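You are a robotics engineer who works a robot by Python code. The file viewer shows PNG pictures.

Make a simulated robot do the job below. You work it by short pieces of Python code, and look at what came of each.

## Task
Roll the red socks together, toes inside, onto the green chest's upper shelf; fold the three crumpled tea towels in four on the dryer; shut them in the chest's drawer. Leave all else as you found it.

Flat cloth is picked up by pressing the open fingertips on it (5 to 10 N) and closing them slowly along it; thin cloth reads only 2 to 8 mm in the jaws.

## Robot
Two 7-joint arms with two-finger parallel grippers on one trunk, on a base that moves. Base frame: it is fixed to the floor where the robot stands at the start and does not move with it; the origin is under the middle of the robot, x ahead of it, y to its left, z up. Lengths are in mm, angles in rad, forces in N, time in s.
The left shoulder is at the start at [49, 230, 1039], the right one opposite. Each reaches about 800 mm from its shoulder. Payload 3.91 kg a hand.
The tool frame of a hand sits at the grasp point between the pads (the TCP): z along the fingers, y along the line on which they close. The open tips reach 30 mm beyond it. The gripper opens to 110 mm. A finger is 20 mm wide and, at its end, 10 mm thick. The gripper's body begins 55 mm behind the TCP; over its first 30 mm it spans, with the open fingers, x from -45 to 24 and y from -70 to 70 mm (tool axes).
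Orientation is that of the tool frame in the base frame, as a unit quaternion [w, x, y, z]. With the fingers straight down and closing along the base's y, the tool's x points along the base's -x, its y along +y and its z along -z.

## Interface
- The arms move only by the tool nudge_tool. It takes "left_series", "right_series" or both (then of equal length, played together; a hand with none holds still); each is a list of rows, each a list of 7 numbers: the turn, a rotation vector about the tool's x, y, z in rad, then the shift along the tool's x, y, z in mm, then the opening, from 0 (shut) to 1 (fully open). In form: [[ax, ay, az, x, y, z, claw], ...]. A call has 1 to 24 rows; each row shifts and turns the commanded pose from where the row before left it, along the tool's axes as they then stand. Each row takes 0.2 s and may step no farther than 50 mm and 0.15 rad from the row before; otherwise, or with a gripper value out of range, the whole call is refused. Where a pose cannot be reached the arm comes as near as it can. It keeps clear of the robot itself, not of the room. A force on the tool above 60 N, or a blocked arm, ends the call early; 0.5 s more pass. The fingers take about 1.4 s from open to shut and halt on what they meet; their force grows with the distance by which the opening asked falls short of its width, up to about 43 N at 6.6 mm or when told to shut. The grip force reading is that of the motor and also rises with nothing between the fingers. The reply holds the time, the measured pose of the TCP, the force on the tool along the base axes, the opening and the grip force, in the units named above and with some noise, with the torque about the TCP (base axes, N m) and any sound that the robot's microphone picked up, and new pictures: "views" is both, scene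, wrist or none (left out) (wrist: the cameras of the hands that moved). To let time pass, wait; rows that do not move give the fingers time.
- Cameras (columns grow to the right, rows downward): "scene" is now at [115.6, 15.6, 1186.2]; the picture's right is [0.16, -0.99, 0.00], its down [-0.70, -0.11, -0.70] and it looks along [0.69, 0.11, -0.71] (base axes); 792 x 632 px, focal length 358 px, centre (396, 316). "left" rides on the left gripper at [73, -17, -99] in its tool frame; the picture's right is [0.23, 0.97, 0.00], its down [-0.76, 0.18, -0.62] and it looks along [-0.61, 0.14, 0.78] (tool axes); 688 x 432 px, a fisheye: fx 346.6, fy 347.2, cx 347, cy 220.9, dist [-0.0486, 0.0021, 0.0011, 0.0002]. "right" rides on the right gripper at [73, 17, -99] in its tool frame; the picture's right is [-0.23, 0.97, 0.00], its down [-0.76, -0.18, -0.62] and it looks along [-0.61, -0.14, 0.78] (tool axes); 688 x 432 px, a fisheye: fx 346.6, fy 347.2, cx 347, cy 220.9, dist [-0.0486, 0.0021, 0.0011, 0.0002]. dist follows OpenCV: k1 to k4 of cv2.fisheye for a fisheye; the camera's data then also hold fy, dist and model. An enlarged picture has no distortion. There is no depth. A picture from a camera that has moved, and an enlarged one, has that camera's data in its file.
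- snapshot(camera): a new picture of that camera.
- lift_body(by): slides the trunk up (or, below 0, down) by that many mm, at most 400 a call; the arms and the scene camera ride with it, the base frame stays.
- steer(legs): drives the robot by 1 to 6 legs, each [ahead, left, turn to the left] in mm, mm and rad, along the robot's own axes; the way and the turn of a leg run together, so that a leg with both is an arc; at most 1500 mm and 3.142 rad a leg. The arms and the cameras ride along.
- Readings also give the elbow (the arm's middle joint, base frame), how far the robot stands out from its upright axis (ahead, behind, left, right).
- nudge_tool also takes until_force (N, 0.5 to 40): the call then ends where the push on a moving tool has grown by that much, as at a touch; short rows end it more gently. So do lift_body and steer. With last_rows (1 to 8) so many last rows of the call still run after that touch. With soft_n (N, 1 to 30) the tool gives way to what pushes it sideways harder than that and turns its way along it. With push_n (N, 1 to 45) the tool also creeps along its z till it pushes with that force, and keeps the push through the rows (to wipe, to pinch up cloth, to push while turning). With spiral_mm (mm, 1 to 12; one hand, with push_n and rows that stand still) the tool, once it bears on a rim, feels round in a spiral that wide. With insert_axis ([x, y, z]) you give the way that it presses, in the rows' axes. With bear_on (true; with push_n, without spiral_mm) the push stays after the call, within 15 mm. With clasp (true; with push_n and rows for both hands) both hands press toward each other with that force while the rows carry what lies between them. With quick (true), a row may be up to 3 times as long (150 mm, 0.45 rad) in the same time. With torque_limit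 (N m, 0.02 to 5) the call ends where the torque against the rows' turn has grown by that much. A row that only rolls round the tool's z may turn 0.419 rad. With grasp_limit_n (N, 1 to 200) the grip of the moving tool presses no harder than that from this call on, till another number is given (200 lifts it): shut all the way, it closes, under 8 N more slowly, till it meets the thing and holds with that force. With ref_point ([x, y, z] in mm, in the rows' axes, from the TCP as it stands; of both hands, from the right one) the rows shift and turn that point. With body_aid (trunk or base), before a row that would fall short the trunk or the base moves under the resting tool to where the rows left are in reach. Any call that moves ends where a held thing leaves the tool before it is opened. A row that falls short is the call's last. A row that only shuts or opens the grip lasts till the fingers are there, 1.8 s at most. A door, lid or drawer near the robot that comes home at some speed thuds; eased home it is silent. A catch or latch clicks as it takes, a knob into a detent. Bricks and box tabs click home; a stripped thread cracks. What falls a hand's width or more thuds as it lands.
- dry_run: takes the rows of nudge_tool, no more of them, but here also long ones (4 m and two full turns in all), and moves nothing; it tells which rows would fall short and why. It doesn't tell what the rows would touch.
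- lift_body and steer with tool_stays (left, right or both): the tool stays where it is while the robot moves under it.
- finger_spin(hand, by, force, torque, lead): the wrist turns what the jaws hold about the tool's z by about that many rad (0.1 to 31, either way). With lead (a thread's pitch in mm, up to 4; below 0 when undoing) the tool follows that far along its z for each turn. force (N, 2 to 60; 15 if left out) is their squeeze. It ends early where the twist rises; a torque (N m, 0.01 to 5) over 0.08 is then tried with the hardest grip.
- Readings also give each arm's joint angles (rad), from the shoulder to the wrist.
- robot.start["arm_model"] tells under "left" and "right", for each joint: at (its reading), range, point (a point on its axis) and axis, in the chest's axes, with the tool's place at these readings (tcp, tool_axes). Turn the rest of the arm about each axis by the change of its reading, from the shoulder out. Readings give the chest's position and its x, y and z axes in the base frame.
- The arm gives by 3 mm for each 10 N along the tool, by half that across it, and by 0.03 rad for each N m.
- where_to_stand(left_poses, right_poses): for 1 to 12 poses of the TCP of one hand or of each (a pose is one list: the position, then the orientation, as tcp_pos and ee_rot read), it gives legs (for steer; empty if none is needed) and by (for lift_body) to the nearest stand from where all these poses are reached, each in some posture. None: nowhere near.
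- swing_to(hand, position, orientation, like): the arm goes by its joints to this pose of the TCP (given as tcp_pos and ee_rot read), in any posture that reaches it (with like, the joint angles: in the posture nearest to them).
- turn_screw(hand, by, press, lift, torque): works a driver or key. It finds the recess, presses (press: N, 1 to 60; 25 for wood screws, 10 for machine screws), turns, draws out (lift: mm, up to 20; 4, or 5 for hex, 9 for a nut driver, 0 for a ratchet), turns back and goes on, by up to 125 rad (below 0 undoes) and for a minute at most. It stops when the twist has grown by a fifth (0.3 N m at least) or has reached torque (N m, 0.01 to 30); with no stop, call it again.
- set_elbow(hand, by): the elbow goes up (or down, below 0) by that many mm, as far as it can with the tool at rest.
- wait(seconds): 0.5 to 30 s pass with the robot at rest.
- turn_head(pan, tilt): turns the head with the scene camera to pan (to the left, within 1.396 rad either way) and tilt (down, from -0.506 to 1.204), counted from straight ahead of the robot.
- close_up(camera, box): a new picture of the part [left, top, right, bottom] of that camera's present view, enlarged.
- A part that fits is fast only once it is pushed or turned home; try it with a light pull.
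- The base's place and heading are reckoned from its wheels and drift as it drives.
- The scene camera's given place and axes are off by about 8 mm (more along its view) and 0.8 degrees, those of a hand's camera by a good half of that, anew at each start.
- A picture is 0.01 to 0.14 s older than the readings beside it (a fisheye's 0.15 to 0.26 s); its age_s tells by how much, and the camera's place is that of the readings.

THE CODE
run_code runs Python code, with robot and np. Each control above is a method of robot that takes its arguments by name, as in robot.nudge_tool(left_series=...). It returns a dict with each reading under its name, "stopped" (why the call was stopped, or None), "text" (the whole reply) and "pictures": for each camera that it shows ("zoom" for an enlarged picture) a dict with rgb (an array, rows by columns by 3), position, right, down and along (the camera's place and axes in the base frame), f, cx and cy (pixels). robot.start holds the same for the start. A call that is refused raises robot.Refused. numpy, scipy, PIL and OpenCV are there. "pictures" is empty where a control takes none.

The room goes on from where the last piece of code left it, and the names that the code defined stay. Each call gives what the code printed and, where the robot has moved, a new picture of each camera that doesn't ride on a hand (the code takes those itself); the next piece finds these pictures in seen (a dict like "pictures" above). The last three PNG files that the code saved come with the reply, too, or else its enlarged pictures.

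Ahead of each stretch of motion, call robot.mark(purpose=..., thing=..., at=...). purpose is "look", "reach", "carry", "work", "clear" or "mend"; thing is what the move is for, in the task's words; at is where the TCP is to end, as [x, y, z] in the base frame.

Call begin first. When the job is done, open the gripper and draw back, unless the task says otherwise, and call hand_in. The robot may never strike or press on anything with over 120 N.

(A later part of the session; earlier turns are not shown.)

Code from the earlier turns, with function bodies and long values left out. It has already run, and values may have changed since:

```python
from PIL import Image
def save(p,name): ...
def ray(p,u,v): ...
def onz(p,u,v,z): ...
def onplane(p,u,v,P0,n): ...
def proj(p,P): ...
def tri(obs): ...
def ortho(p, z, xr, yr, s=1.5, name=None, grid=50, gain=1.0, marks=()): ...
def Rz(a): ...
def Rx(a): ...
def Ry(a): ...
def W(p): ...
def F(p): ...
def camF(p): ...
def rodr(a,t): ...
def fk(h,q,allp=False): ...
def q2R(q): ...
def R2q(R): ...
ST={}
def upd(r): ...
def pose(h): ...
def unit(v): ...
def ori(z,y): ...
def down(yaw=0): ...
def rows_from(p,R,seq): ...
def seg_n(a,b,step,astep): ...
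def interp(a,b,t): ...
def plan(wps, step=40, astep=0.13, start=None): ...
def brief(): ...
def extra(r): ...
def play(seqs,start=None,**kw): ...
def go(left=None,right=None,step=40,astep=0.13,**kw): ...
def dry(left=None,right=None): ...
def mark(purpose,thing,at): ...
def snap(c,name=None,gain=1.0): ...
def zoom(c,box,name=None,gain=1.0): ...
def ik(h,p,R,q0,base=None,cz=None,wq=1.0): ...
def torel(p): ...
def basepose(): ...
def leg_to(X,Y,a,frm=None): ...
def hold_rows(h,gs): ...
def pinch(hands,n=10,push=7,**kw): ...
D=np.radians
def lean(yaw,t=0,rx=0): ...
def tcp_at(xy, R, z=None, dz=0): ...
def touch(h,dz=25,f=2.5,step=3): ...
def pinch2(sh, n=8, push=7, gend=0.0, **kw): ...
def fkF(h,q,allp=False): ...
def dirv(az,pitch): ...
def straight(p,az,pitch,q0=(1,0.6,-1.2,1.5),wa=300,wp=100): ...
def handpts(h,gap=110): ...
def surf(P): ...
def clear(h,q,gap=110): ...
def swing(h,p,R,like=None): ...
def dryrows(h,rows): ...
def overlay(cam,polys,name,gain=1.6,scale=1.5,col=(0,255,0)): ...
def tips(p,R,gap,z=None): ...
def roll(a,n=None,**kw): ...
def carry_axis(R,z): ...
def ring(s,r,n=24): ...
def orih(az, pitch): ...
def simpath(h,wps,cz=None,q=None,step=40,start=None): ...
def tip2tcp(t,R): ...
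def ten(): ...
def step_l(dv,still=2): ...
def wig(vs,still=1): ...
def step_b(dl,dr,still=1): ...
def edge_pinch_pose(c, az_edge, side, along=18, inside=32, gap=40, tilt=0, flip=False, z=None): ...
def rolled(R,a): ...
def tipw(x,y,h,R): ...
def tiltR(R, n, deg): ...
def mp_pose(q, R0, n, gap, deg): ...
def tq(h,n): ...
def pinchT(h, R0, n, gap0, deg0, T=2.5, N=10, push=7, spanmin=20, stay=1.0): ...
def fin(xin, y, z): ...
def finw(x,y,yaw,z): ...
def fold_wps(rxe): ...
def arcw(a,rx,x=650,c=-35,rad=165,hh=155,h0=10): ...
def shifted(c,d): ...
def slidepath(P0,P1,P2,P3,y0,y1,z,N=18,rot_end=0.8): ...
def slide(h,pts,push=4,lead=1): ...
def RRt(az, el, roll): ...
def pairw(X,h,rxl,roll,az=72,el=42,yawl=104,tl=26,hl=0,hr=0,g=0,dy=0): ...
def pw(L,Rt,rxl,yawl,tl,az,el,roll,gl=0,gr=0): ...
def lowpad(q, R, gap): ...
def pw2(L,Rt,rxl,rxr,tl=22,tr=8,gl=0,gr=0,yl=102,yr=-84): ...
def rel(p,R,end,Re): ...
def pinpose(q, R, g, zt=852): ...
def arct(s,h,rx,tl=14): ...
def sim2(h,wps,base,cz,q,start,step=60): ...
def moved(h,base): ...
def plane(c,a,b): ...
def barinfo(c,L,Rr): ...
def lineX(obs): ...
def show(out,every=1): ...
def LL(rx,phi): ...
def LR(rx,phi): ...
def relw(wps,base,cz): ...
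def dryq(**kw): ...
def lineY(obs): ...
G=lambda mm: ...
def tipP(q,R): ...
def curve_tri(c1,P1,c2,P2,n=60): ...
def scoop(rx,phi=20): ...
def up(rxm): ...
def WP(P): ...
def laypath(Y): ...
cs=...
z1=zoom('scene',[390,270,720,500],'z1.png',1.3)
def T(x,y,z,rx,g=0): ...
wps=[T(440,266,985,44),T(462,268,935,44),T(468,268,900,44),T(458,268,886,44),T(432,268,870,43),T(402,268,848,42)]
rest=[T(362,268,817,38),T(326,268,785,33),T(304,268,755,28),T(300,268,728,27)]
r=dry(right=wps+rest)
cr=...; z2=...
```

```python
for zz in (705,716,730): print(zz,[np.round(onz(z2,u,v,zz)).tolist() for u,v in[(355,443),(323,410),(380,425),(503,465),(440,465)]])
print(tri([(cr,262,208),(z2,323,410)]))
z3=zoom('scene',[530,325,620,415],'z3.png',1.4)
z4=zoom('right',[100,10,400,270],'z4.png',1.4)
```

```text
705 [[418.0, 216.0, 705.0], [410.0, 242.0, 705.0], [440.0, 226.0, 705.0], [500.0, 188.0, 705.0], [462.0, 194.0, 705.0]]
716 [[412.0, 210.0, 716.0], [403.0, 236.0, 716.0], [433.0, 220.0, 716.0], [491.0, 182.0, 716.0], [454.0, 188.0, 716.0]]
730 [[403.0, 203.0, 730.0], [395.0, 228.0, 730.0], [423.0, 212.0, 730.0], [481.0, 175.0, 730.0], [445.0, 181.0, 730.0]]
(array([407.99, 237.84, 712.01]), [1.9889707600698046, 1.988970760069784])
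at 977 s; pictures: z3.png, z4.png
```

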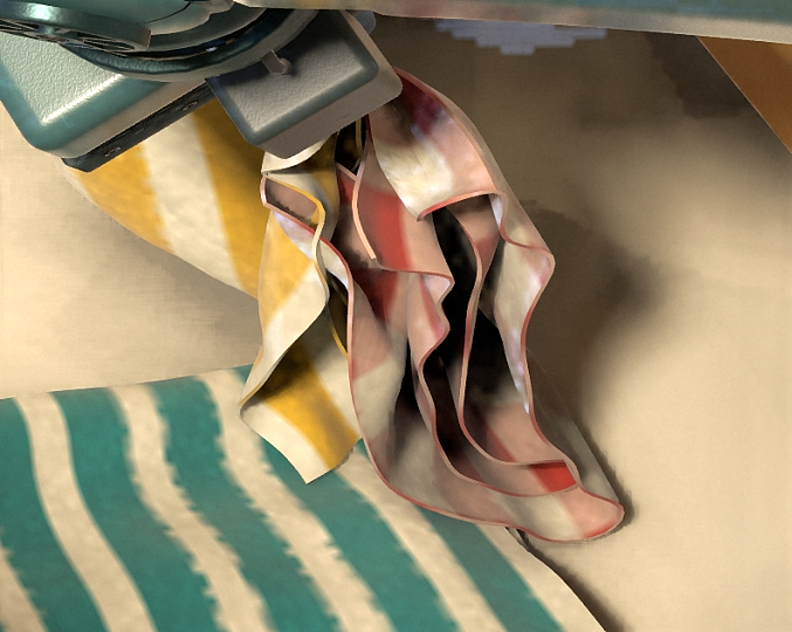

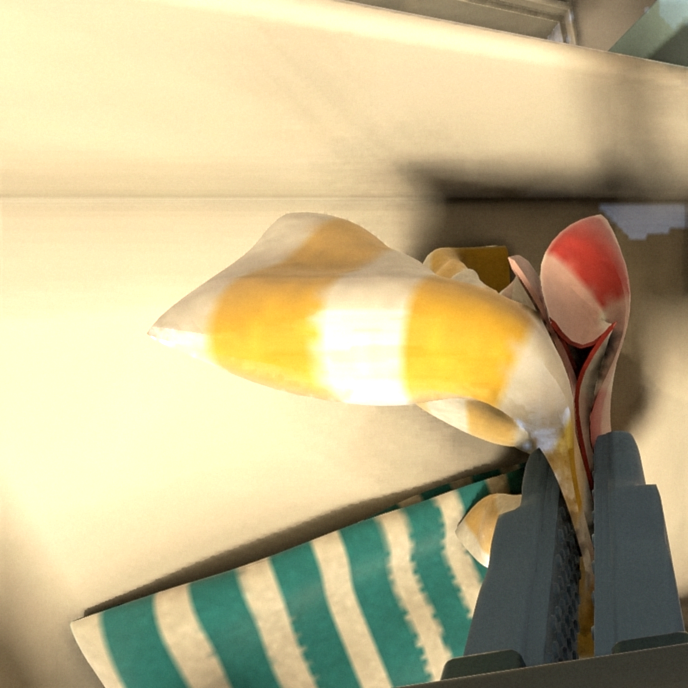

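```python
wps=[T(360,269,826,38),T(322,270,803,33),T(296,270,782,27),T(288,270,760,23)]
for p_,R_,g_ in wps:
    H=handpts('right',12)@R_.T+p_;print(np.round(H[np.argsort(H[:,0])[:3]]).tolist())
r=dry(right=wps+[T(288,270,728,23)])
if r['text'].startswith('every'):
    go(right=wps,step=14)
    brief()
    cr=snap('right','r.png',1.3)
    z2=zoom('scene',[430,280,640,470],'z2.png',1.4)
```

```text
[[217.0, 244.0, 892.0], [232.0, 179.0, 873.0], [248.0, 293.0, 969.0]]
[[185.0, 245.0, 881.0], [198.0, 180.0, 861.0], [214.0, 263.0, 838.0]]
[[168.0, 245.0, 874.0], [179.0, 180.0, 853.0], [192.0, 263.0, 828.0]]
[[167.0, 245.0, 861.0], [176.0, 180.0, 839.0], [187.0, 263.0, 813.0]]
every row is in reach
  > right joints allow a turn about the tool's z of: [6.109, -0.873]
  > stops so far: 2
left p [-192.45  189.11  984.7 ] z [0.47, 0.27, -0.84] y [-0.38, -0.79, -0.47] F [0.19 0.05 0.3 ] gap 60.0 gf 0.1 q [-0.58, 0.78, 0.78, 2.43, -1.81, 1.51, -1.36]
right p [276.67 260.86 785.8 ] z [0.37, 0.34, -0.86] y [0.92, -0.0, 0.39] F [-1.06 -0.7   0.3 ] gap 6.7 gf 32.7 q [1.32, 0.03, -2.06, 1.06, 0.96, -1.04, -2.25]
t 979.5 base [ -10.53 -233.7 ] 1.112 chest z 1194.4 stopped None
at 980 s; pictures: scene, r.png, z2.png
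```

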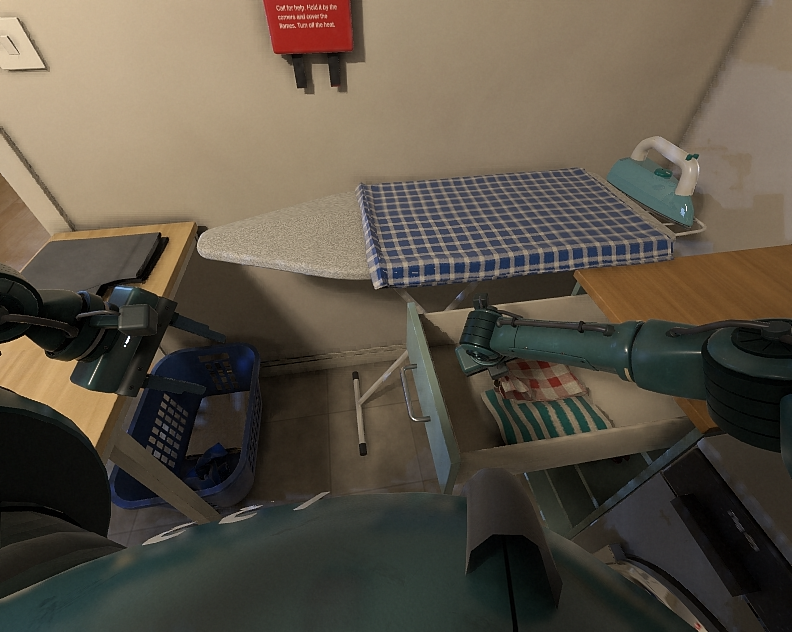

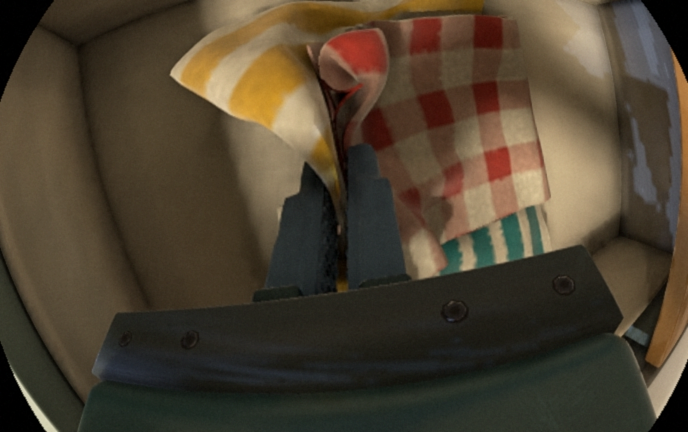

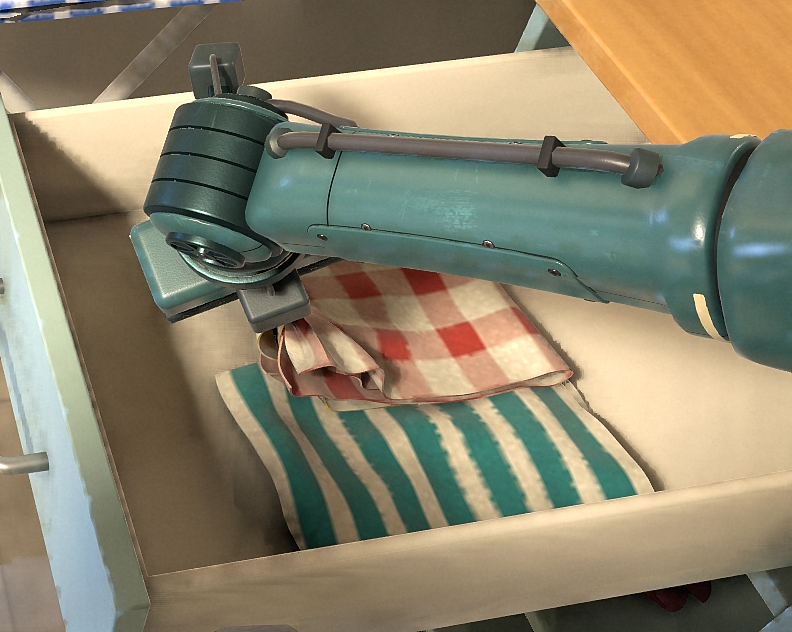

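```python
go(right=[T(288,270,731,23)],step=12,until_force=4)
print(ST['stopped'],pose('right')[0],F(ST['right_ft_force']))
if not ST['stopped']:
    mark('clear','red and yellow tea towels',tipP([288,270,744],LR(23,20)))
    go(right=[T(288,270,732,23,G(20)),T(288,270,734,23,G(36)),T(288,270,737,23,G(52)),T(288,270,740,23,G(68)),T(288,270,742,23,G(84)),T(288,270,744,23,G(94)),T(288,270,744,23,G(94))])
brief()
cr=snap('right','r.png',1.3)
z2=zoom('scene',[430,280,640,470],'z2.png',1.4)
```

```text
> right joints allow a turn about the tool's z of: [6.109, -0.873]
  > stops so far: 2
None [276.89 259.68 757.2 ] [-1.38 -0.27  0.8 ]
  > right joints allow a turn about the tool's z of: [6.109, -0.873]
  > stops so far: 2
left p [-192.45  189.11  984.7 ] z [0.47, 0.27, -0.84] y [-0.38, -0.79, -0.47] F [0.1  0.03 0.2 ] gap 60.0 gf 0.1 q [-0.58, 0.78, 0.78, 2.43, -1.81, 1.51, -1.36]
right p [277.01 259.61 768.9 ] z [0.36, 0.34, -0.87] y [0.92, 0.0, 0.39] F [-0.94 -0.36  0.2 ] gap 93.7 gf 0.0 q [1.28, 0.01, -2.06, 1.01, 0.95, -1.02, -2.26]
t 982.8 base [ -10.53 -233.7 ] 1.112 chest z 1194.4 stopped None
at 983 s; pictures: scene, r.png, z2.png
```

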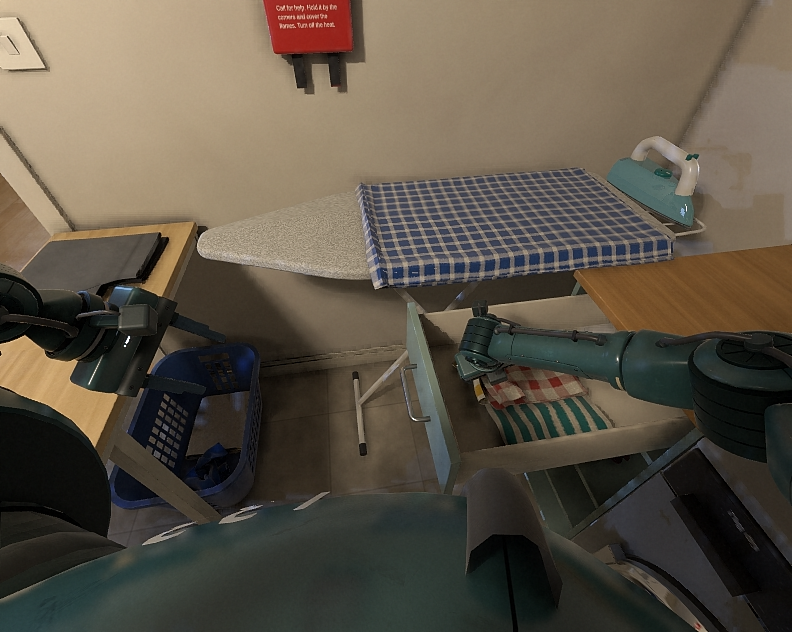

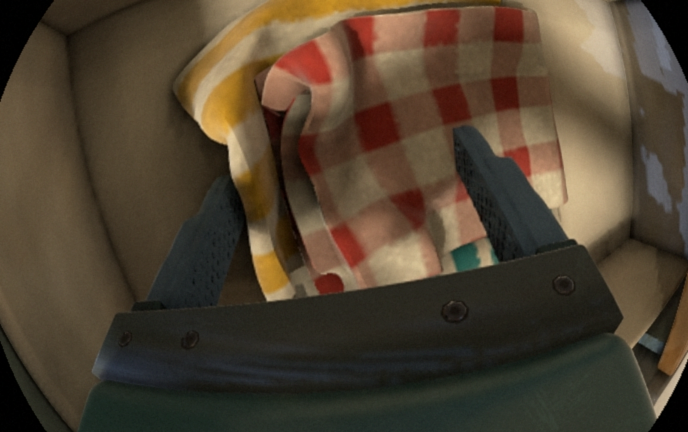

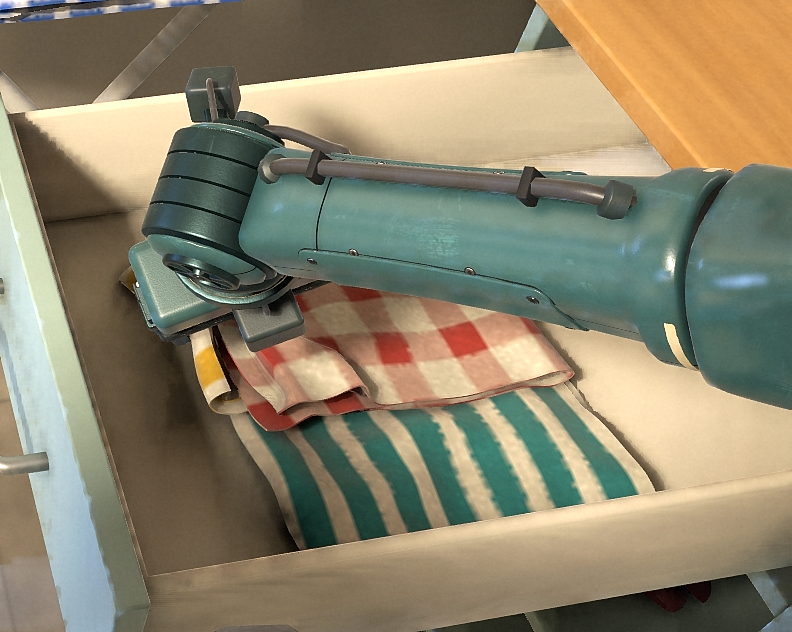

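```python
wps=[T(277,268,750,23,G(94)),T(266,265,772,23,G(94)),T(240,258,840,23,G(94)),T(205,250,905,23,G(80))]
for p_,R_,g_ in wps:
    H=handpts('right',94)@R_.T+p_;H=H[H[:,2]<826];print(np.round(H[np.argsort(H[:,0])[:2]]).tolist())
r=dry(right=wps)
if r['text'].startswith('every'):
    go(right=wps,step=22)
    brief()
    cr=snap('right','r.png',1.3)
    z2=zoom('scene',[430,290,640,470],'z2.png',1.4)
```

```text
[[176.0, 261.0, 803.0], [186.0, 197.0, 781.0]]
[[165.0, 258.0, 825.0], [175.0, 194.0, 803.0]]
[[186.0, 267.0, 821.0], [189.0, 249.0, 815.0]]
[]
every row is in reach
  > right joints allow a turn about the tool's z of: [6.109, -0.873]
  > stops so far: 2
left p [-192.47  189.2   985.  ] z [0.47, 0.27, -0.84] y [-0.38, -0.79, -0.47] F [0.17 0.15 0.2 ] gap 60.0 gf 0.2 q [-0.57, 0.79, 0.78, 2.43, -1.81, 1.51, -1.35]
right p [193.96 239.2  932.  ] z [0.37, 0.34, -0.86] y [0.92, 0.0, 0.39] F [-0.69 -0.5   0.  ] gap 79.8 gf 0.0 q [1.59, 0.01, -1.92, 1.44, 1.11, -1.38, -2.12]
t 985.5 base [ -10.53 -233.7 ] 1.112 chest z 1194.1 stopped None
at 985 s; pictures: scene, r.png, z2.png
```

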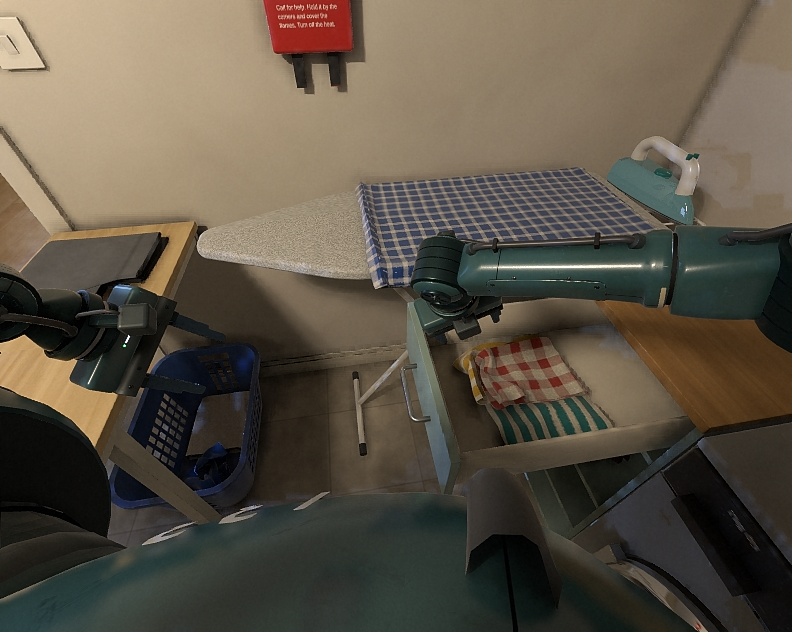

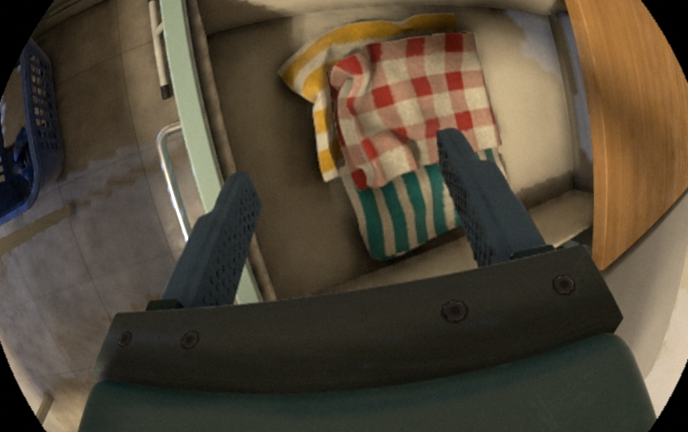

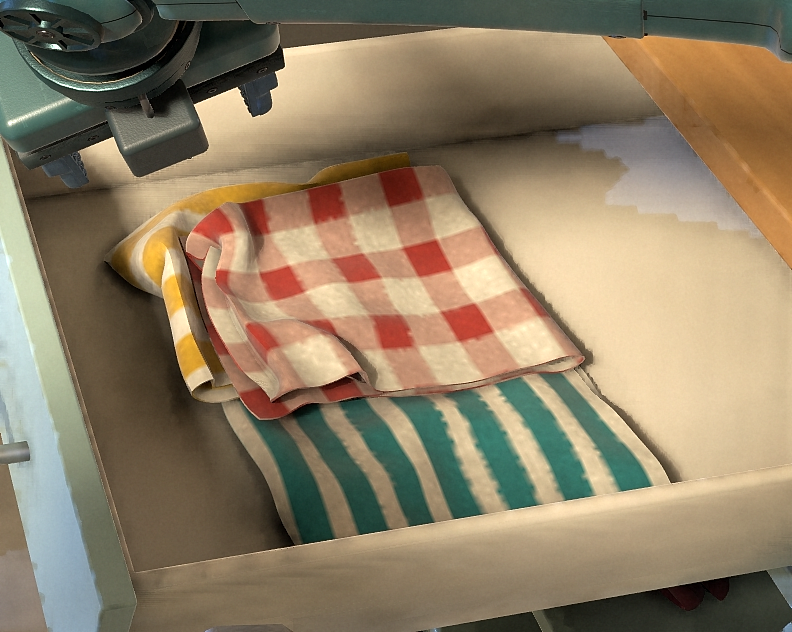

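```python
z3=zoom('right',[260,0,520,260],'z3.png',1.3)
z4=zoom('scene',[445,325,545,420],'z4.png',1.4)
ortho(z3,720,(180,520),(120,400),s=2.4,name='o.png',gain=1.3)
print('yel corner',tri([(cr,278,73),(z2,105,262)]),'yel -Y corner',tri([(cr,325,181),(z2,192,397)]),'yel far',tri([(cr,455,15),(z2,409,153)]))
print('red',tri([(cr,473,32),(z2,443,167)]),tri([(cr,359,189),(z2,262,418)]))
```

```text
yel corner (array([219.43, 333.85, 688.9 ]), [0.017119744972322794, 0.0171197449721874]) yel -Y corner (array([234.23, 214.79, 719.34]), [1.04686481075757, 1.046864810757595]) yel far (array([439.8 , 375.67, 709.32]), [1.7364884617110026, 1.7364884617109575])
red (array([445.8 , 348.06, 726.5 ]), [2.5967193116802463, 2.5967193116803826]) (array([267.93, 196.92, 717.86]), [0.24414789263258543, 0.24414789263257833])
at 985 s; pictures: z3.png, z4.png, o.png
```

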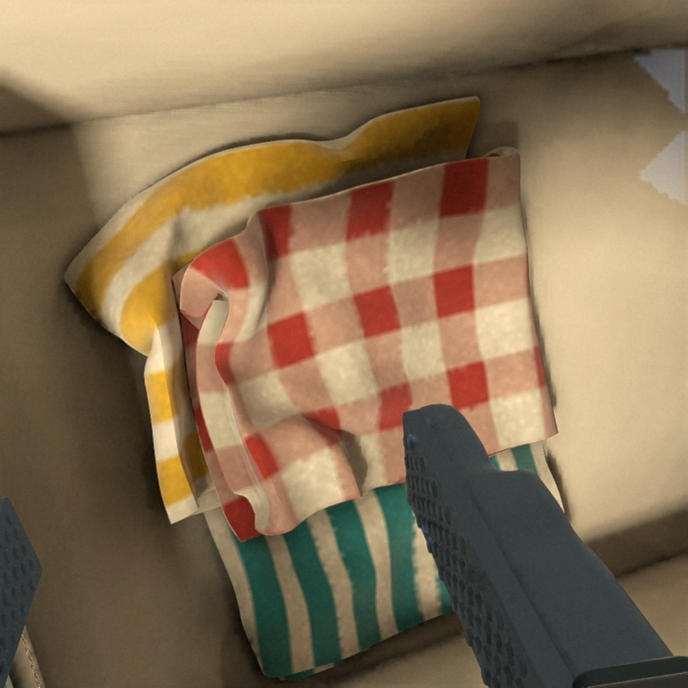

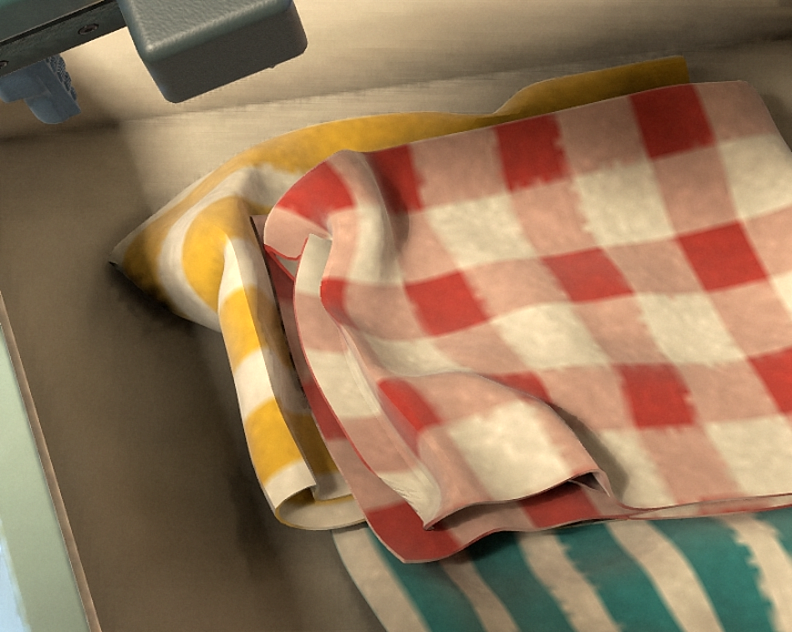

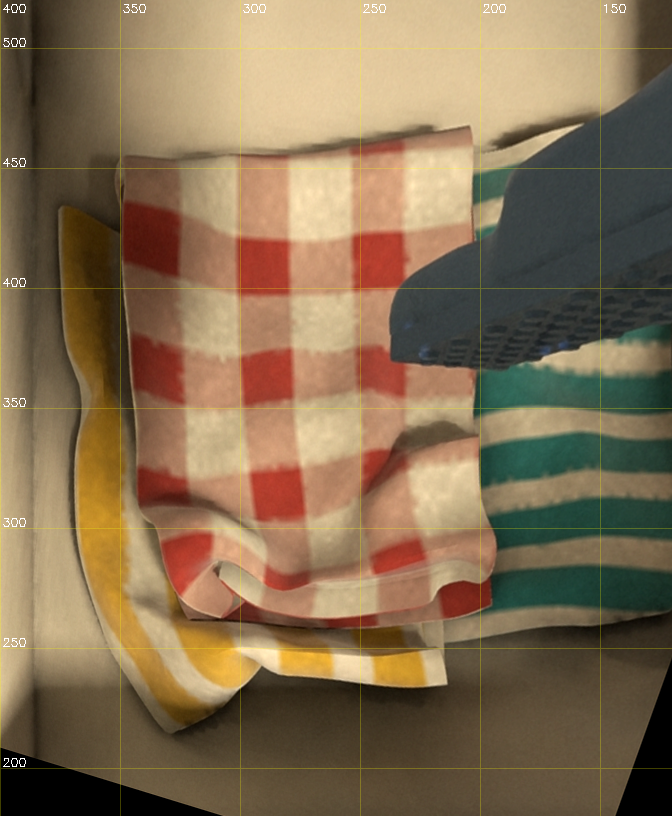

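```python
for n,a,b_ in [('lip top -Y',(195,512),(312,485)),('lip outer -Y',(170,523),(276,512)),('red pucker',(221,297),(331,238)),('red top corner -Y',(260,530),(427,528)),('red wave',(360,497),(598,470)),('red low corner',(240,541),(405,561)),('yel corner',(66,277),(112,263)),('red low +Y',(173,276),(251,216)),('red far +Y',(518,152),(742,82)),('hood +Y',(258,212),(342,150)),('yel far',(478,98),(687,57)),('notch',(343,140),(497,112))]:
    X_,e=tri([(z3,*a),(z4,*b_)]);print(n,np.round(X_),np.round(e[0],1))
print('lip edge');curve_tri(z3,[(168,335),(172,380),(178,430),(187,475)],z4,[(230,238),(243,295),(260,350),(280,405),(300,455),(312,485)])
print('red top edge');curve_tri(z3,[(205,320),(197,360),(205,410),(222,460),(240,495)],z4,[(310,238),(297,290),(305,350),(335,420),(375,470),(425,525)])
```

```text
lip top -Y [244. 218. 731.] 1.0
lip outer -Y [233. 215. 724.] 0.6
red pucker [282. 309. 722.] 0.2
red top corner -Y [274. 200. 729.] 1.9
red wave [325. 205. 740.] 1.8
red low corner [267. 196. 720.] 0.9
yel corner [220. 335. 688.] 0.2
red low +Y [261. 322. 722.] 1.3
red far +Y [439. 344. 733.] 3.0
hood +Y [300. 339. 730.] 4.7
yel far [442. 378. 707.] 2.0
notch [371. 372. 696.] 1.0
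lip edge
[278. 304. 635.] 0.1
[265. 279. 671.] 0.0
[254. 255. 699.] 0.0
[251. 233. 709.] 0.0
red top edge
[270. 300. 731.] 0.1
[282. 286. 667.] 0.0
[248. 264. 773.] 0.1
[238. 247. 812.] 0.0
[274. 217. 715.] 0.1
at 985 s; pictures: none, as the robot has not moved
```

```python
cs=camF(seen['scene'])
print('board near edge',[[np.round(onz(cs,u,v,z)).tolist() for z in(830,860,880)] for u,v in[(385,287),(400,286)]])
Rt=LR(-14,26)
for q in ([233,332,706],[224,366,706]):
    p_=tipP(q,Rt);H=handpts('right',2)@Rt.T+p_
    lo=H[H[:,2]<826];print('minX',np.round(lo[lo[:,0].argmin()]),'maxY low',np.round(lo[lo[:,1].argmax()]),'maxY',np.round(H[H[:,1].argmax()]))
print(np.round(H[8:12]))
wps=[(tipP([236,315,800],LR(-10,26)),LR(-10,26),0),(tipP([233,332,700],Rt),Rt,0),(tipP([224,366,700],Rt),Rt,0)]
print(dryq(right=wps))
```

```text
board near edge [[[88.0, 459.0, 830.0], [84.0, 424.0, 860.0], [81.0, 402.0, 880.0]], [[121.0, 457.0, 830.0], [115.0, 423.0, 860.0], [111.0, 400.0, 880.0]]]
minX [177. 254. 778.] maxY low [223. 341. 713.] maxY [274. 366. 871.]
minX [168. 288. 778.] maxY low [214. 375. 713.] maxY [265. 400. 871.]
[[212. 357. 704.]
 [234. 357. 699.]
 [214. 375. 713.]
 [236. 375. 708.]]
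right hand would fall short: row 2, 3 (row 2: joint 7 at its end (1 is at the shoulder); short by 20.0 mm and 0.017 rad; the last pose is in reach wit
at 985 s; pictures: scene
```

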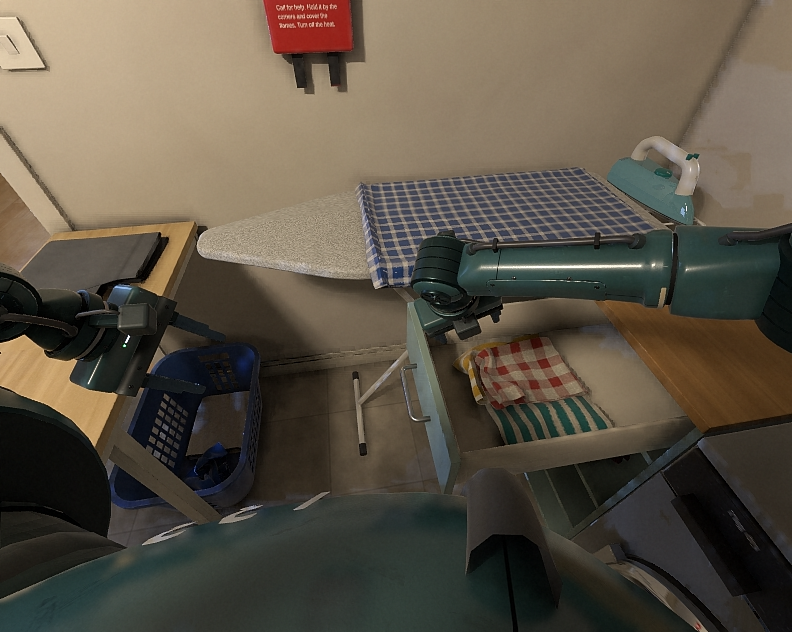

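```python
cands={'LR(-14,26)yaw-20':Rz(D(-20))@LR(-4,28),'yaw-45':Rx(D(28))@lean(-135,0,0),'yaw-70':Rx(D(28))@lean(-160,0,0),'yaw-90':Rx(D(30))@lean(180,0,0),'LR(-8,32)':LR(-8,32)}
for n,Rt in cands.items():
    wps=[(tipP([232,305,810],Rt),Rt,0),(tipP([233,332,700],Rt),Rt,0),(tipP([224,366,700],Rt),Rt,0)]
    p_=tipP([224,366,706],Rt);H=handpts('right',2)@Rt.T+p_;lo=H[H[:,2]<826]
    print(n,np.round(Rt[:,2],2),'minX',np.round(lo[lo[:,0].argmin()]),'maxY low',np.round(lo[lo[:,1].argmax()]),'maxY',np.round(H[H[:,1].argmax()]),dryq(right=wps))
```

```text
LR(-14,26)yaw-20 [ 0.1   0.46 -0.88] minX [127. 289. 813.] maxY low [217. 378. 711.] maxY [245. 388. 877.] right hand would fall short: row 3 (row 3: the arm is stretched; short by 26.0 mm and 0.0 rad; the last pose is in reach with the trunk moved by -50.0
yaw-45 [ 0.    0.47 -0.88] minX [141. 343. 790.] maxY low [190. 386. 813.] maxY [190. 386. 813.] right hand would fall short: row 3 (row 3: the arm is stretched; short by 24.0 mm and 0.0 rad; the last pose is in reach with the trunk moved by -50.0
yaw-70 [ 0.    0.47 -0.88] minX [157. 372. 806.] maxY low [222. 393. 817.] maxY [222. 393. 817.] right hand would fall short: row 3 (row 3: the arm is stretched; short by 24.0 mm and 0.0 rad; the last pose is in reach with the trunk moved by -50.0
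yaw-90 [ 0.    0.5  -0.87] minX [179. 386. 816.] maxY low [179. 386. 816.] maxY [179. 386. 816.] right hand would fall short: row 3 (row 3: the arm is stretched; short by 19.0 mm and 0.0 rad; the last pose is in reach with the trunk moved by -50.0
LR(-8,32) [-0.12  0.53 -0.84] minX [159. 283. 764.] maxY low [214. 374. 713.] maxY [248. 382. 877.] right hand would fall short: row 3 (row 3: joint 7 at its end (1 is at the shoulder); short by 21.0 mm and 0.0 rad; the last pose is in reach with the
at 985 s; pictures: scene
```

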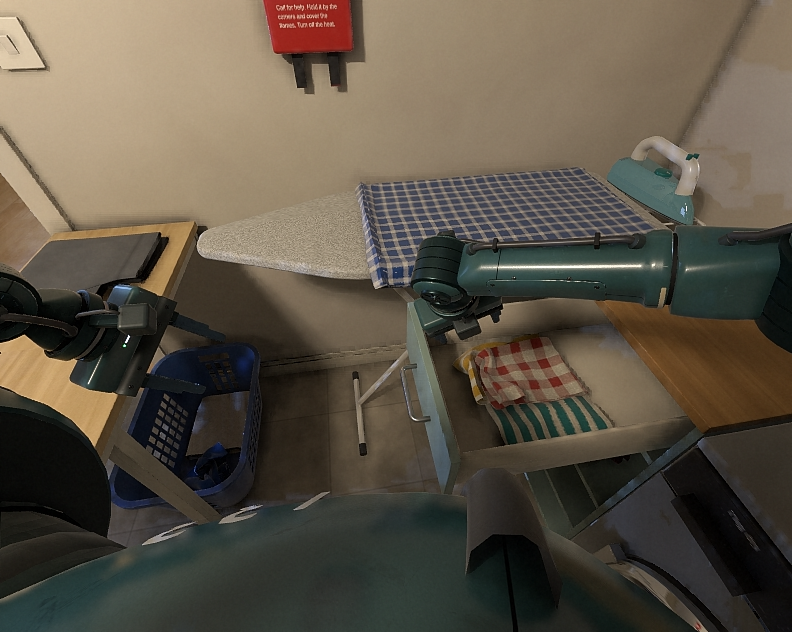

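```python
b=basepose()
for cz_ in (1130,1100):
  for n,Rt in {'LR(-14,26)':LR(-14,26),'yaw-90':cands['yaw-90']}.items():
    wps=[(tipP([232,305,810],Rt),Rt,0),(tipP([233,332,700],Rt),Rt,0),(tipP([224,366,700],Rt),Rt,0),(tipP([220,330,870],Rt),Rt,0)]
    Rp=LR(42,20)
    push=[(tipP([80,260,880],LR(30,20)),LR(30,20),0),(np.array([96,243,760.]),Rp,0),(np.array([300,240,760.]),Rp,0),(np.array([487,237,760.]),Rp,0)]
    print(cz_,n,dryq(right=relw(wps+push,b,cz_)))
cl=snap('left','l.png',1.4)
```

```text
1130 LR(-14,26) right hand would fall short: row 3, 6 (row 3: joint 7 at its end (1 is at the shoulder); short by 16.0 mm and 0.0 rad; another posture of the arm reac
1130 yaw-90 right hand would fall short: row 6 (row 6: the arm would meet the robot's body; short by 46.0 mm and 0.07 rad; another posture of the arm reaches the 
1100 LR(-14,26) right hand would fall short: row 6 (row 6: the arm would meet the robot's body; short by 15.0 mm and 0.017 rad; another posture of the arm reaches the
1100 yaw-90 right hand would fall short: row 6 (row 6: the arm would meet the robot's body; short by 15.0 mm and 0.017 rad; another posture of the arm reaches the
at 985 s; pictures: scene, l.png
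```

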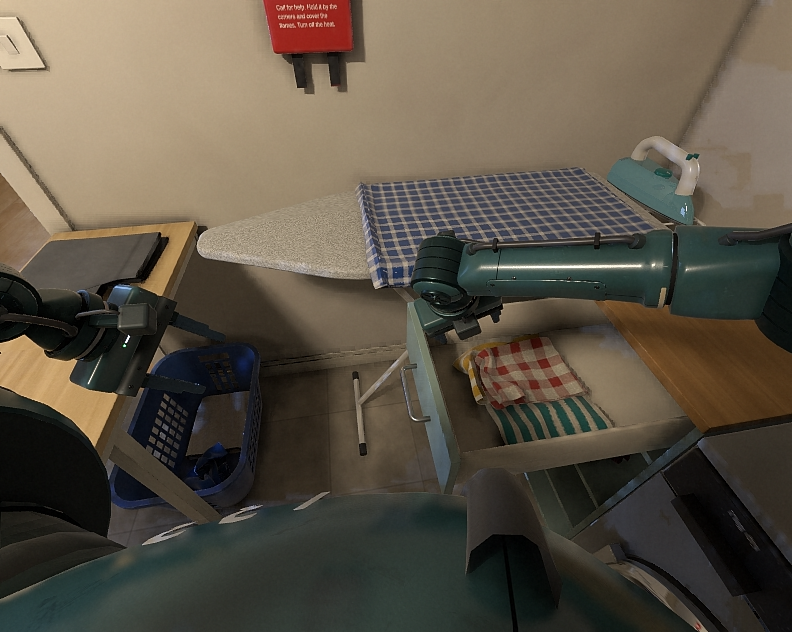

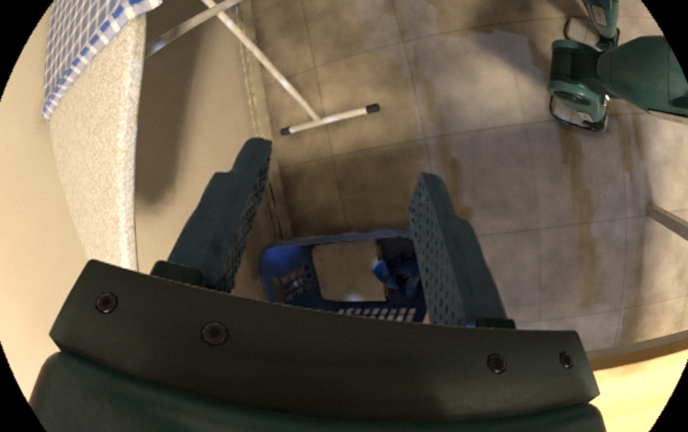

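```python
print('table edge',lineY([(cl,592,372),(cl,686,352),(cs,195,222),(cs,140,350),(cs,97,445)]))
print('table leg',onz(cl,650,210,0))
Rt=LR(-14,26)
wps=[(tipP([232,305,810],Rt),Rt,0),(tipP([233,332,700],Rt),Rt,0),(tipP([224,366,700],Rt),Rt,0),(tipP([220,330,870],Rt),Rt,0)]
for cz_ in (1100,1080):
  for rx,phi,Y in [(30,20,225),(30,30,225),(35,30,225),(42,30,225),(25,20,243)]:
    R0=LR(rx,phi);Rp=LR(42,phi)
    push=[(tipP([85,Y+20,870],LR(22,phi)),LR(22,phi),0),(np.array([94,Y,762.]),R0,0),(np.array([300,Y,760.]),Rp,0),(np.array([487,Y-5,760.]),Rp,0),(np.array([430,Y-30,830.]),Rp,0)]
    print(cz_,rx,phi,Y,dryq(right=relw(wps+push,b,cz_)))
```

```text
table edge (array([-137.39, 1140.02]), array([ 0.12, -0.16, -0.22, -0.34,  0.6 ]))
table leg [-463.06 -427.56    0.  ]
1100 30 20 225 every row is in reach
1100 30 30 225 every row is in reach
1100 35 30 225 every row is in reach
1100 42 30 225 every row is in reach
1100 25 20 243 every row is in reach
1080 30 20 225 every row is in reach
1080 30 30 225 every row is in reach
1080 35 30 225 every row is in reach
1080 42 30 225 every row is in reach
1080 25 20 243 every row is in reach
at 985 s; pictures: scene
```

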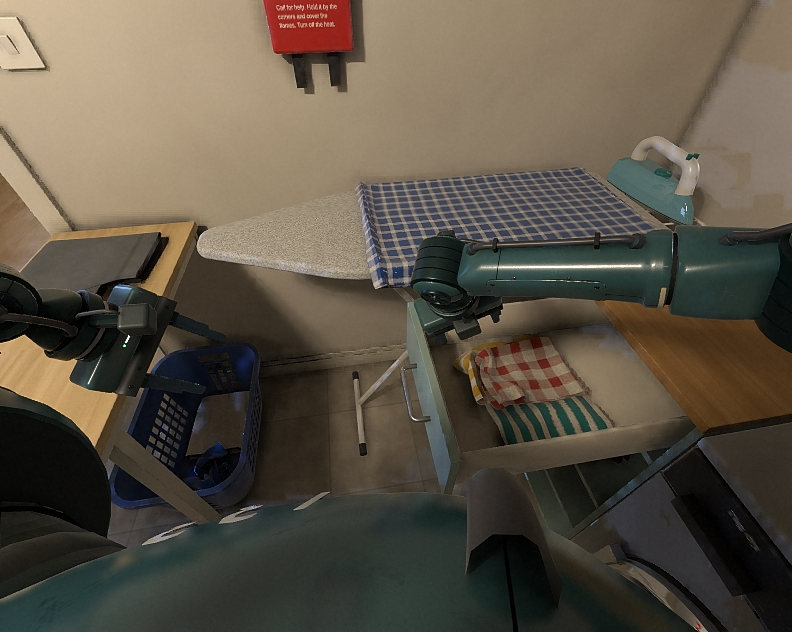

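```python
print('leg foot scene',onz(cs,215,520,0), 'feet',onz(cl,580,100,0))
for X_ in (-350,-400,-440,-480):
    print(X_,[np.round(onplane(cs,u,v,[X_,0,0],[1,0,0])).tolist() for u,v in[(195,222),(140,350),(97,445)]],[np.round(onplane(cl,u,v,[X_,0,0],[1,0,0])).tolist() for u,v in[(592,372),(686,352)]])
print(F(ST['left_elbow']),cl['position'],cs['position'])
z5=zoom('scene',[0,190,290,540],'z5.png',1.3)
```

```text
leg foot scene [-526.67  318.48    0.  ] feet [ -90.91 -193.45    0.  ]
-350 [[-350.0, 737.0, 865.0], [-350.0, 325.0, 865.0], [-350.0, 154.0, 868.0]] [[-350.0, 64.0, 884.0], [-350.0, -30.0, 886.0]]
-400 [[-400.0, 854.0, 800.0], [-400.0, 386.0, 800.0], [-400.0, 192.0, 804.0]] [[-400.0, 44.0, 824.0], [-400.0, -78.0, 827.0]]
-440 [[-440.0, 947.0, 749.0], [-440.0, 434.0, 748.0], [-440.0, 222.0, 753.0]] [[-440.0, 27.0, 776.0], [-440.0, -116.0, 779.0]]
-480 [[-480.0, 1040.0, 697.0], [-480.0, 483.0, 696.0], [-480.0, 252.0, 701.0]] [[-480.0, 11.0, 728.0], [-480.0, -154.0, 731.0]]
[-442.72  -78.34 1011.  ] [-174.7   136.82 1095.3 ] [  18.36 -122.53 1340.9 ]
at 985 s; pictures: z5.png
```

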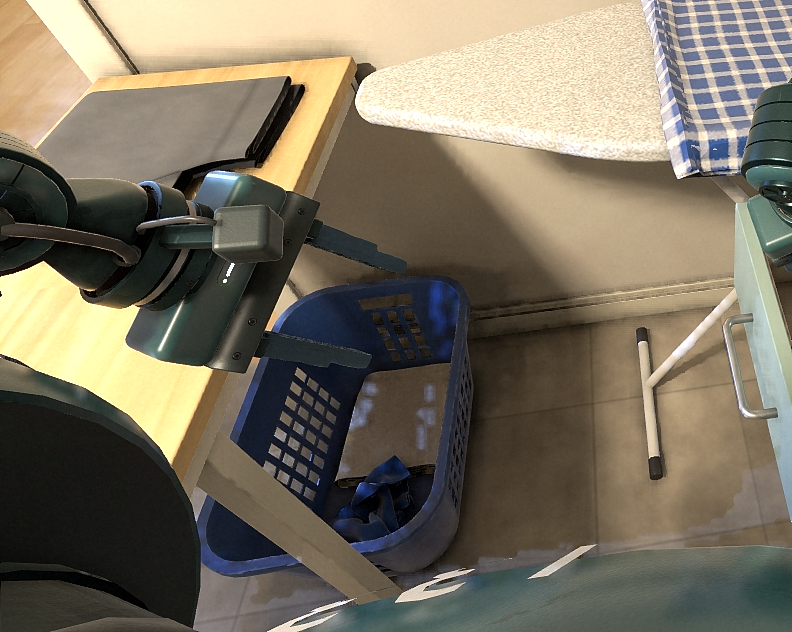

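```python
Rt=LR(-14,26)
mark('reach','yellow tea towel',tipP([233,333,704],Rt))
wps=[(tipP([232,325,835],Rt),Rt,0)]
r=dry(right=wps)
if r['text'].startswith('every'):
    go(right=wps,step=20,astep=0.09)
    r=upd(robot.lift_body(by=-90));print(r['stopped'])
    brief()
    cr=snap('right','r.png',1.4)
    z2=zoom('scene',[400,240,640,450],'z2.png',1.4)
```

```text
every row is in reach
  > right joints allow a turn about the tool's z of: [5.76, -0.349]
  > stops so far: 2
None
left p [-192.37  188.82  895.6 ] z [0.47, 0.27, -0.84] y [-0.38, -0.79, -0.47] F [0.04 0.22 0.2 ] gap 60.0 gf 0.2 q [-0.57, 0.79, 0.78, 2.43, -1.81, 1.52, -1.35]
right p [239.1  312.18 771.1 ] z [-0.21, 0.44, -0.87] y [0.97, -0.01, -0.24] F [-0.08  0.29  0.1 ] gap 0.0 gf 33.6 q [1.3, 0.18, -1.67, 1.03, 1.43, -0.8, -2.66]
t 989.1 base [ -10.53 -233.7 ] 1.112 chest z 1103.7 stopped None
at 989 s; pictures: scene, r.png, z2.png
```

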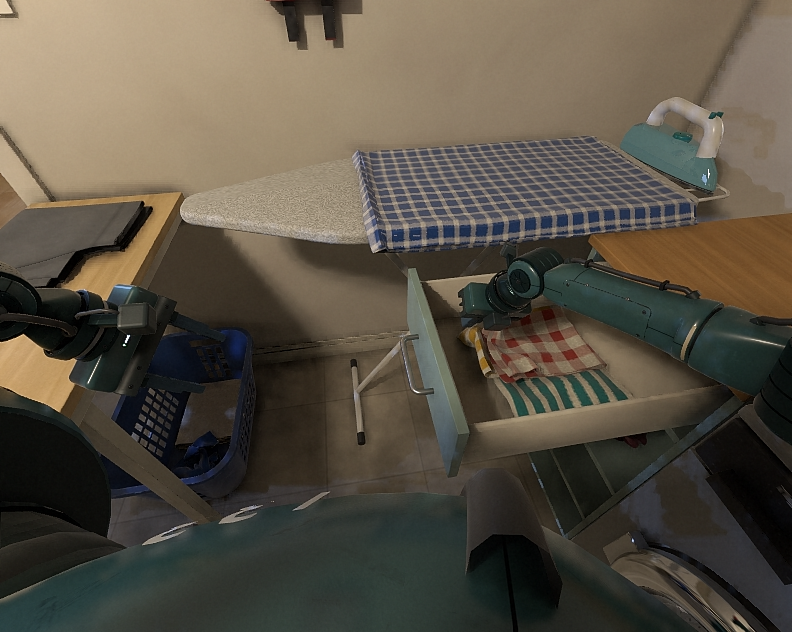

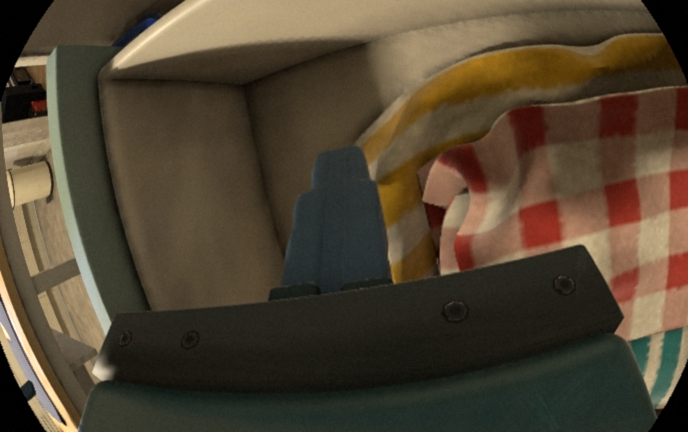

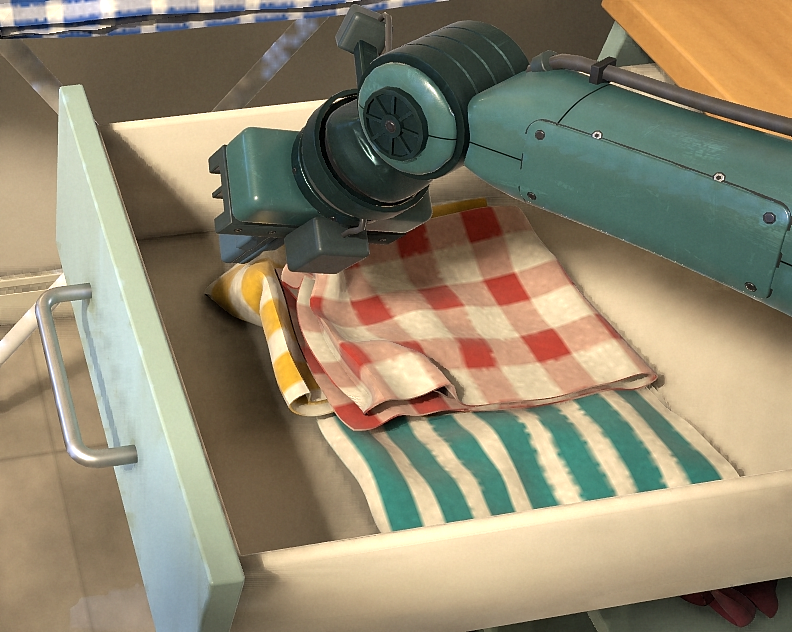

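```python
print('seam',[np.round(onz(cr,u,v,697)) for u,v in[(245,85),(262,200),(283,270)]],'top',[np.round(onz(cr,u,v,798)) for u,v in[(113,80),(122,220),(146,310)]])
print('corner',tri([(z2,206,294),(z4,112,263),(z3,66,277)]))
wps=[(tipP([226,335,718],Rt),Rt,0)]
go(right=wps,step=15)
r=touch('right',dz=26,f=2.5,step=4)
p,R=pose('right');print('tips',p+R@[0,0,30])
cr=snap('right','r.png',1.4)
z2=zoom('scene',[400,240,640,450],'z2.png',1.4)
```

```text
seam [array([158., 393., 697.]), array([151., 315., 697.]), array([153., 266., 697.])] top [array([153., 394., 798.]), array([139., 331., 798.]), array([133., 285., 798.])]
corner (array([219.93, 334.57, 689.04]), [0.7881072480457978, 0.5512037311341054, 0.4978328758920317])
  > right joints allow a turn about the tool's z of: [5.934, -0.175]
  > stops so far: 2
  > right joints allow a turn about the tool's z of: [5.934, -0.175]
  > stops so far: 2
  > stopped in row 6 (right hand): the force on the tool changed by as much as was asked; the commanded pose now lies on the row's line, as far along as the tool got
STOPPED stopped in row 6 (right hand): the force on the tool changed by as much as was asked; the commanded pose now lies on the row's line, as far along as the tool got
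touch right [231.87 322.15 729.7 ] [-0.1   0.39  1.1 ]
tips [225.34 335.22 703.5 ]
at 992 s; pictures: scene, r.png, z2.png
```

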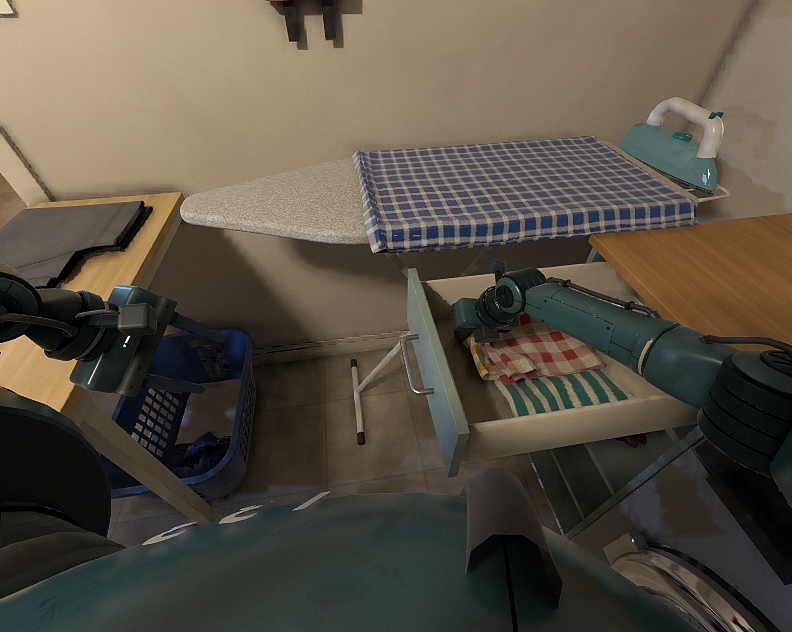

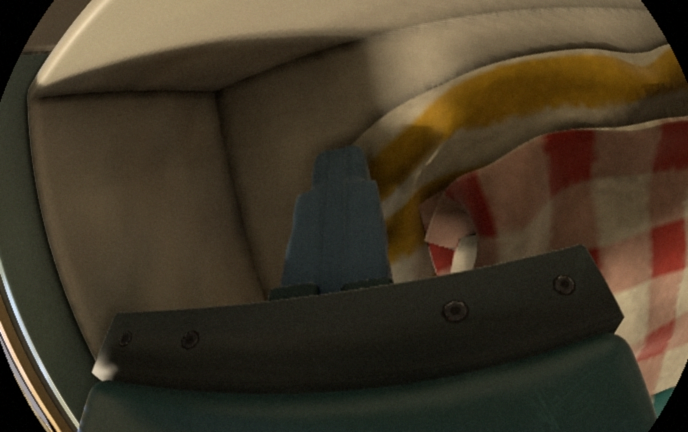

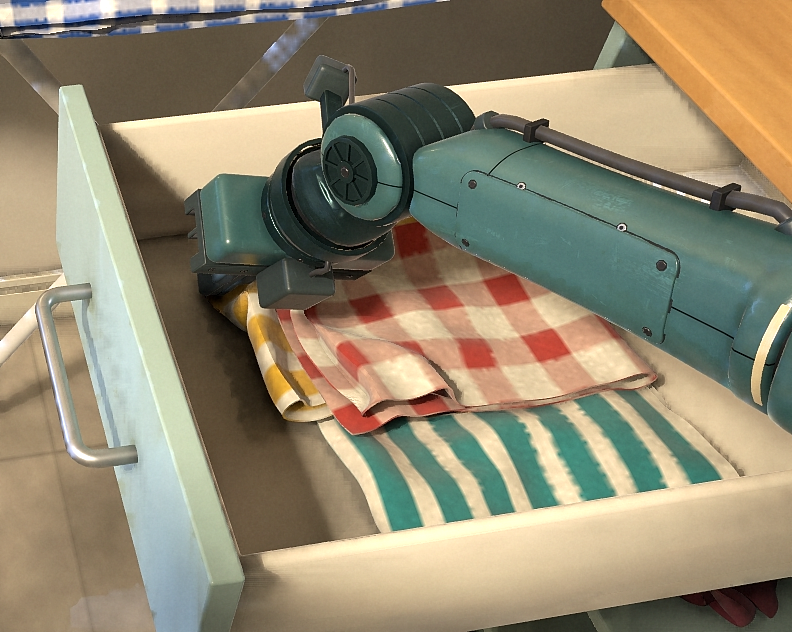

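```python
p,R=pose('right')
mark('work','yellow tea towel',p+[-4,36,0])
pts=[(p+np.array([-4*k/6,36*k/6,0]),Rt) for k in range(1,7)]
print(dryq(right=[(pts[-1][0],Rt,0)]))
r=slide('right',pts,push=3,lead=1);print(r['stopped'])
p,R=pose('right');print('tips',p+R@[0,0,30],F(ST['right_ft_force']))
cr=snap('right','r.png',1.5)
z2=zoom('scene',[400,240,640,450],'z2.png',1.4)
```

```text
right hand would fall short: row 1 (row 1: joint 7 at its end (1 is at the shoulder); short by 6.0 mm and 0.0 rad; another posture of the arm reaches 
  > right hand out of reach, approached as far as the arm can: row 7 (row 7: joint 7 at its end (1 is at the shoulder); short by 4.0 mm and 0.0 rad)
  > right joints allow a turn about the tool's z of: [5.934, 0.0]
  > stops so far: 2
None
tips [222.29 365.07 703.4 ] [-0.25  0.55  0.2 ]
at 993 s; pictures: scene, r.png, z2.png
```

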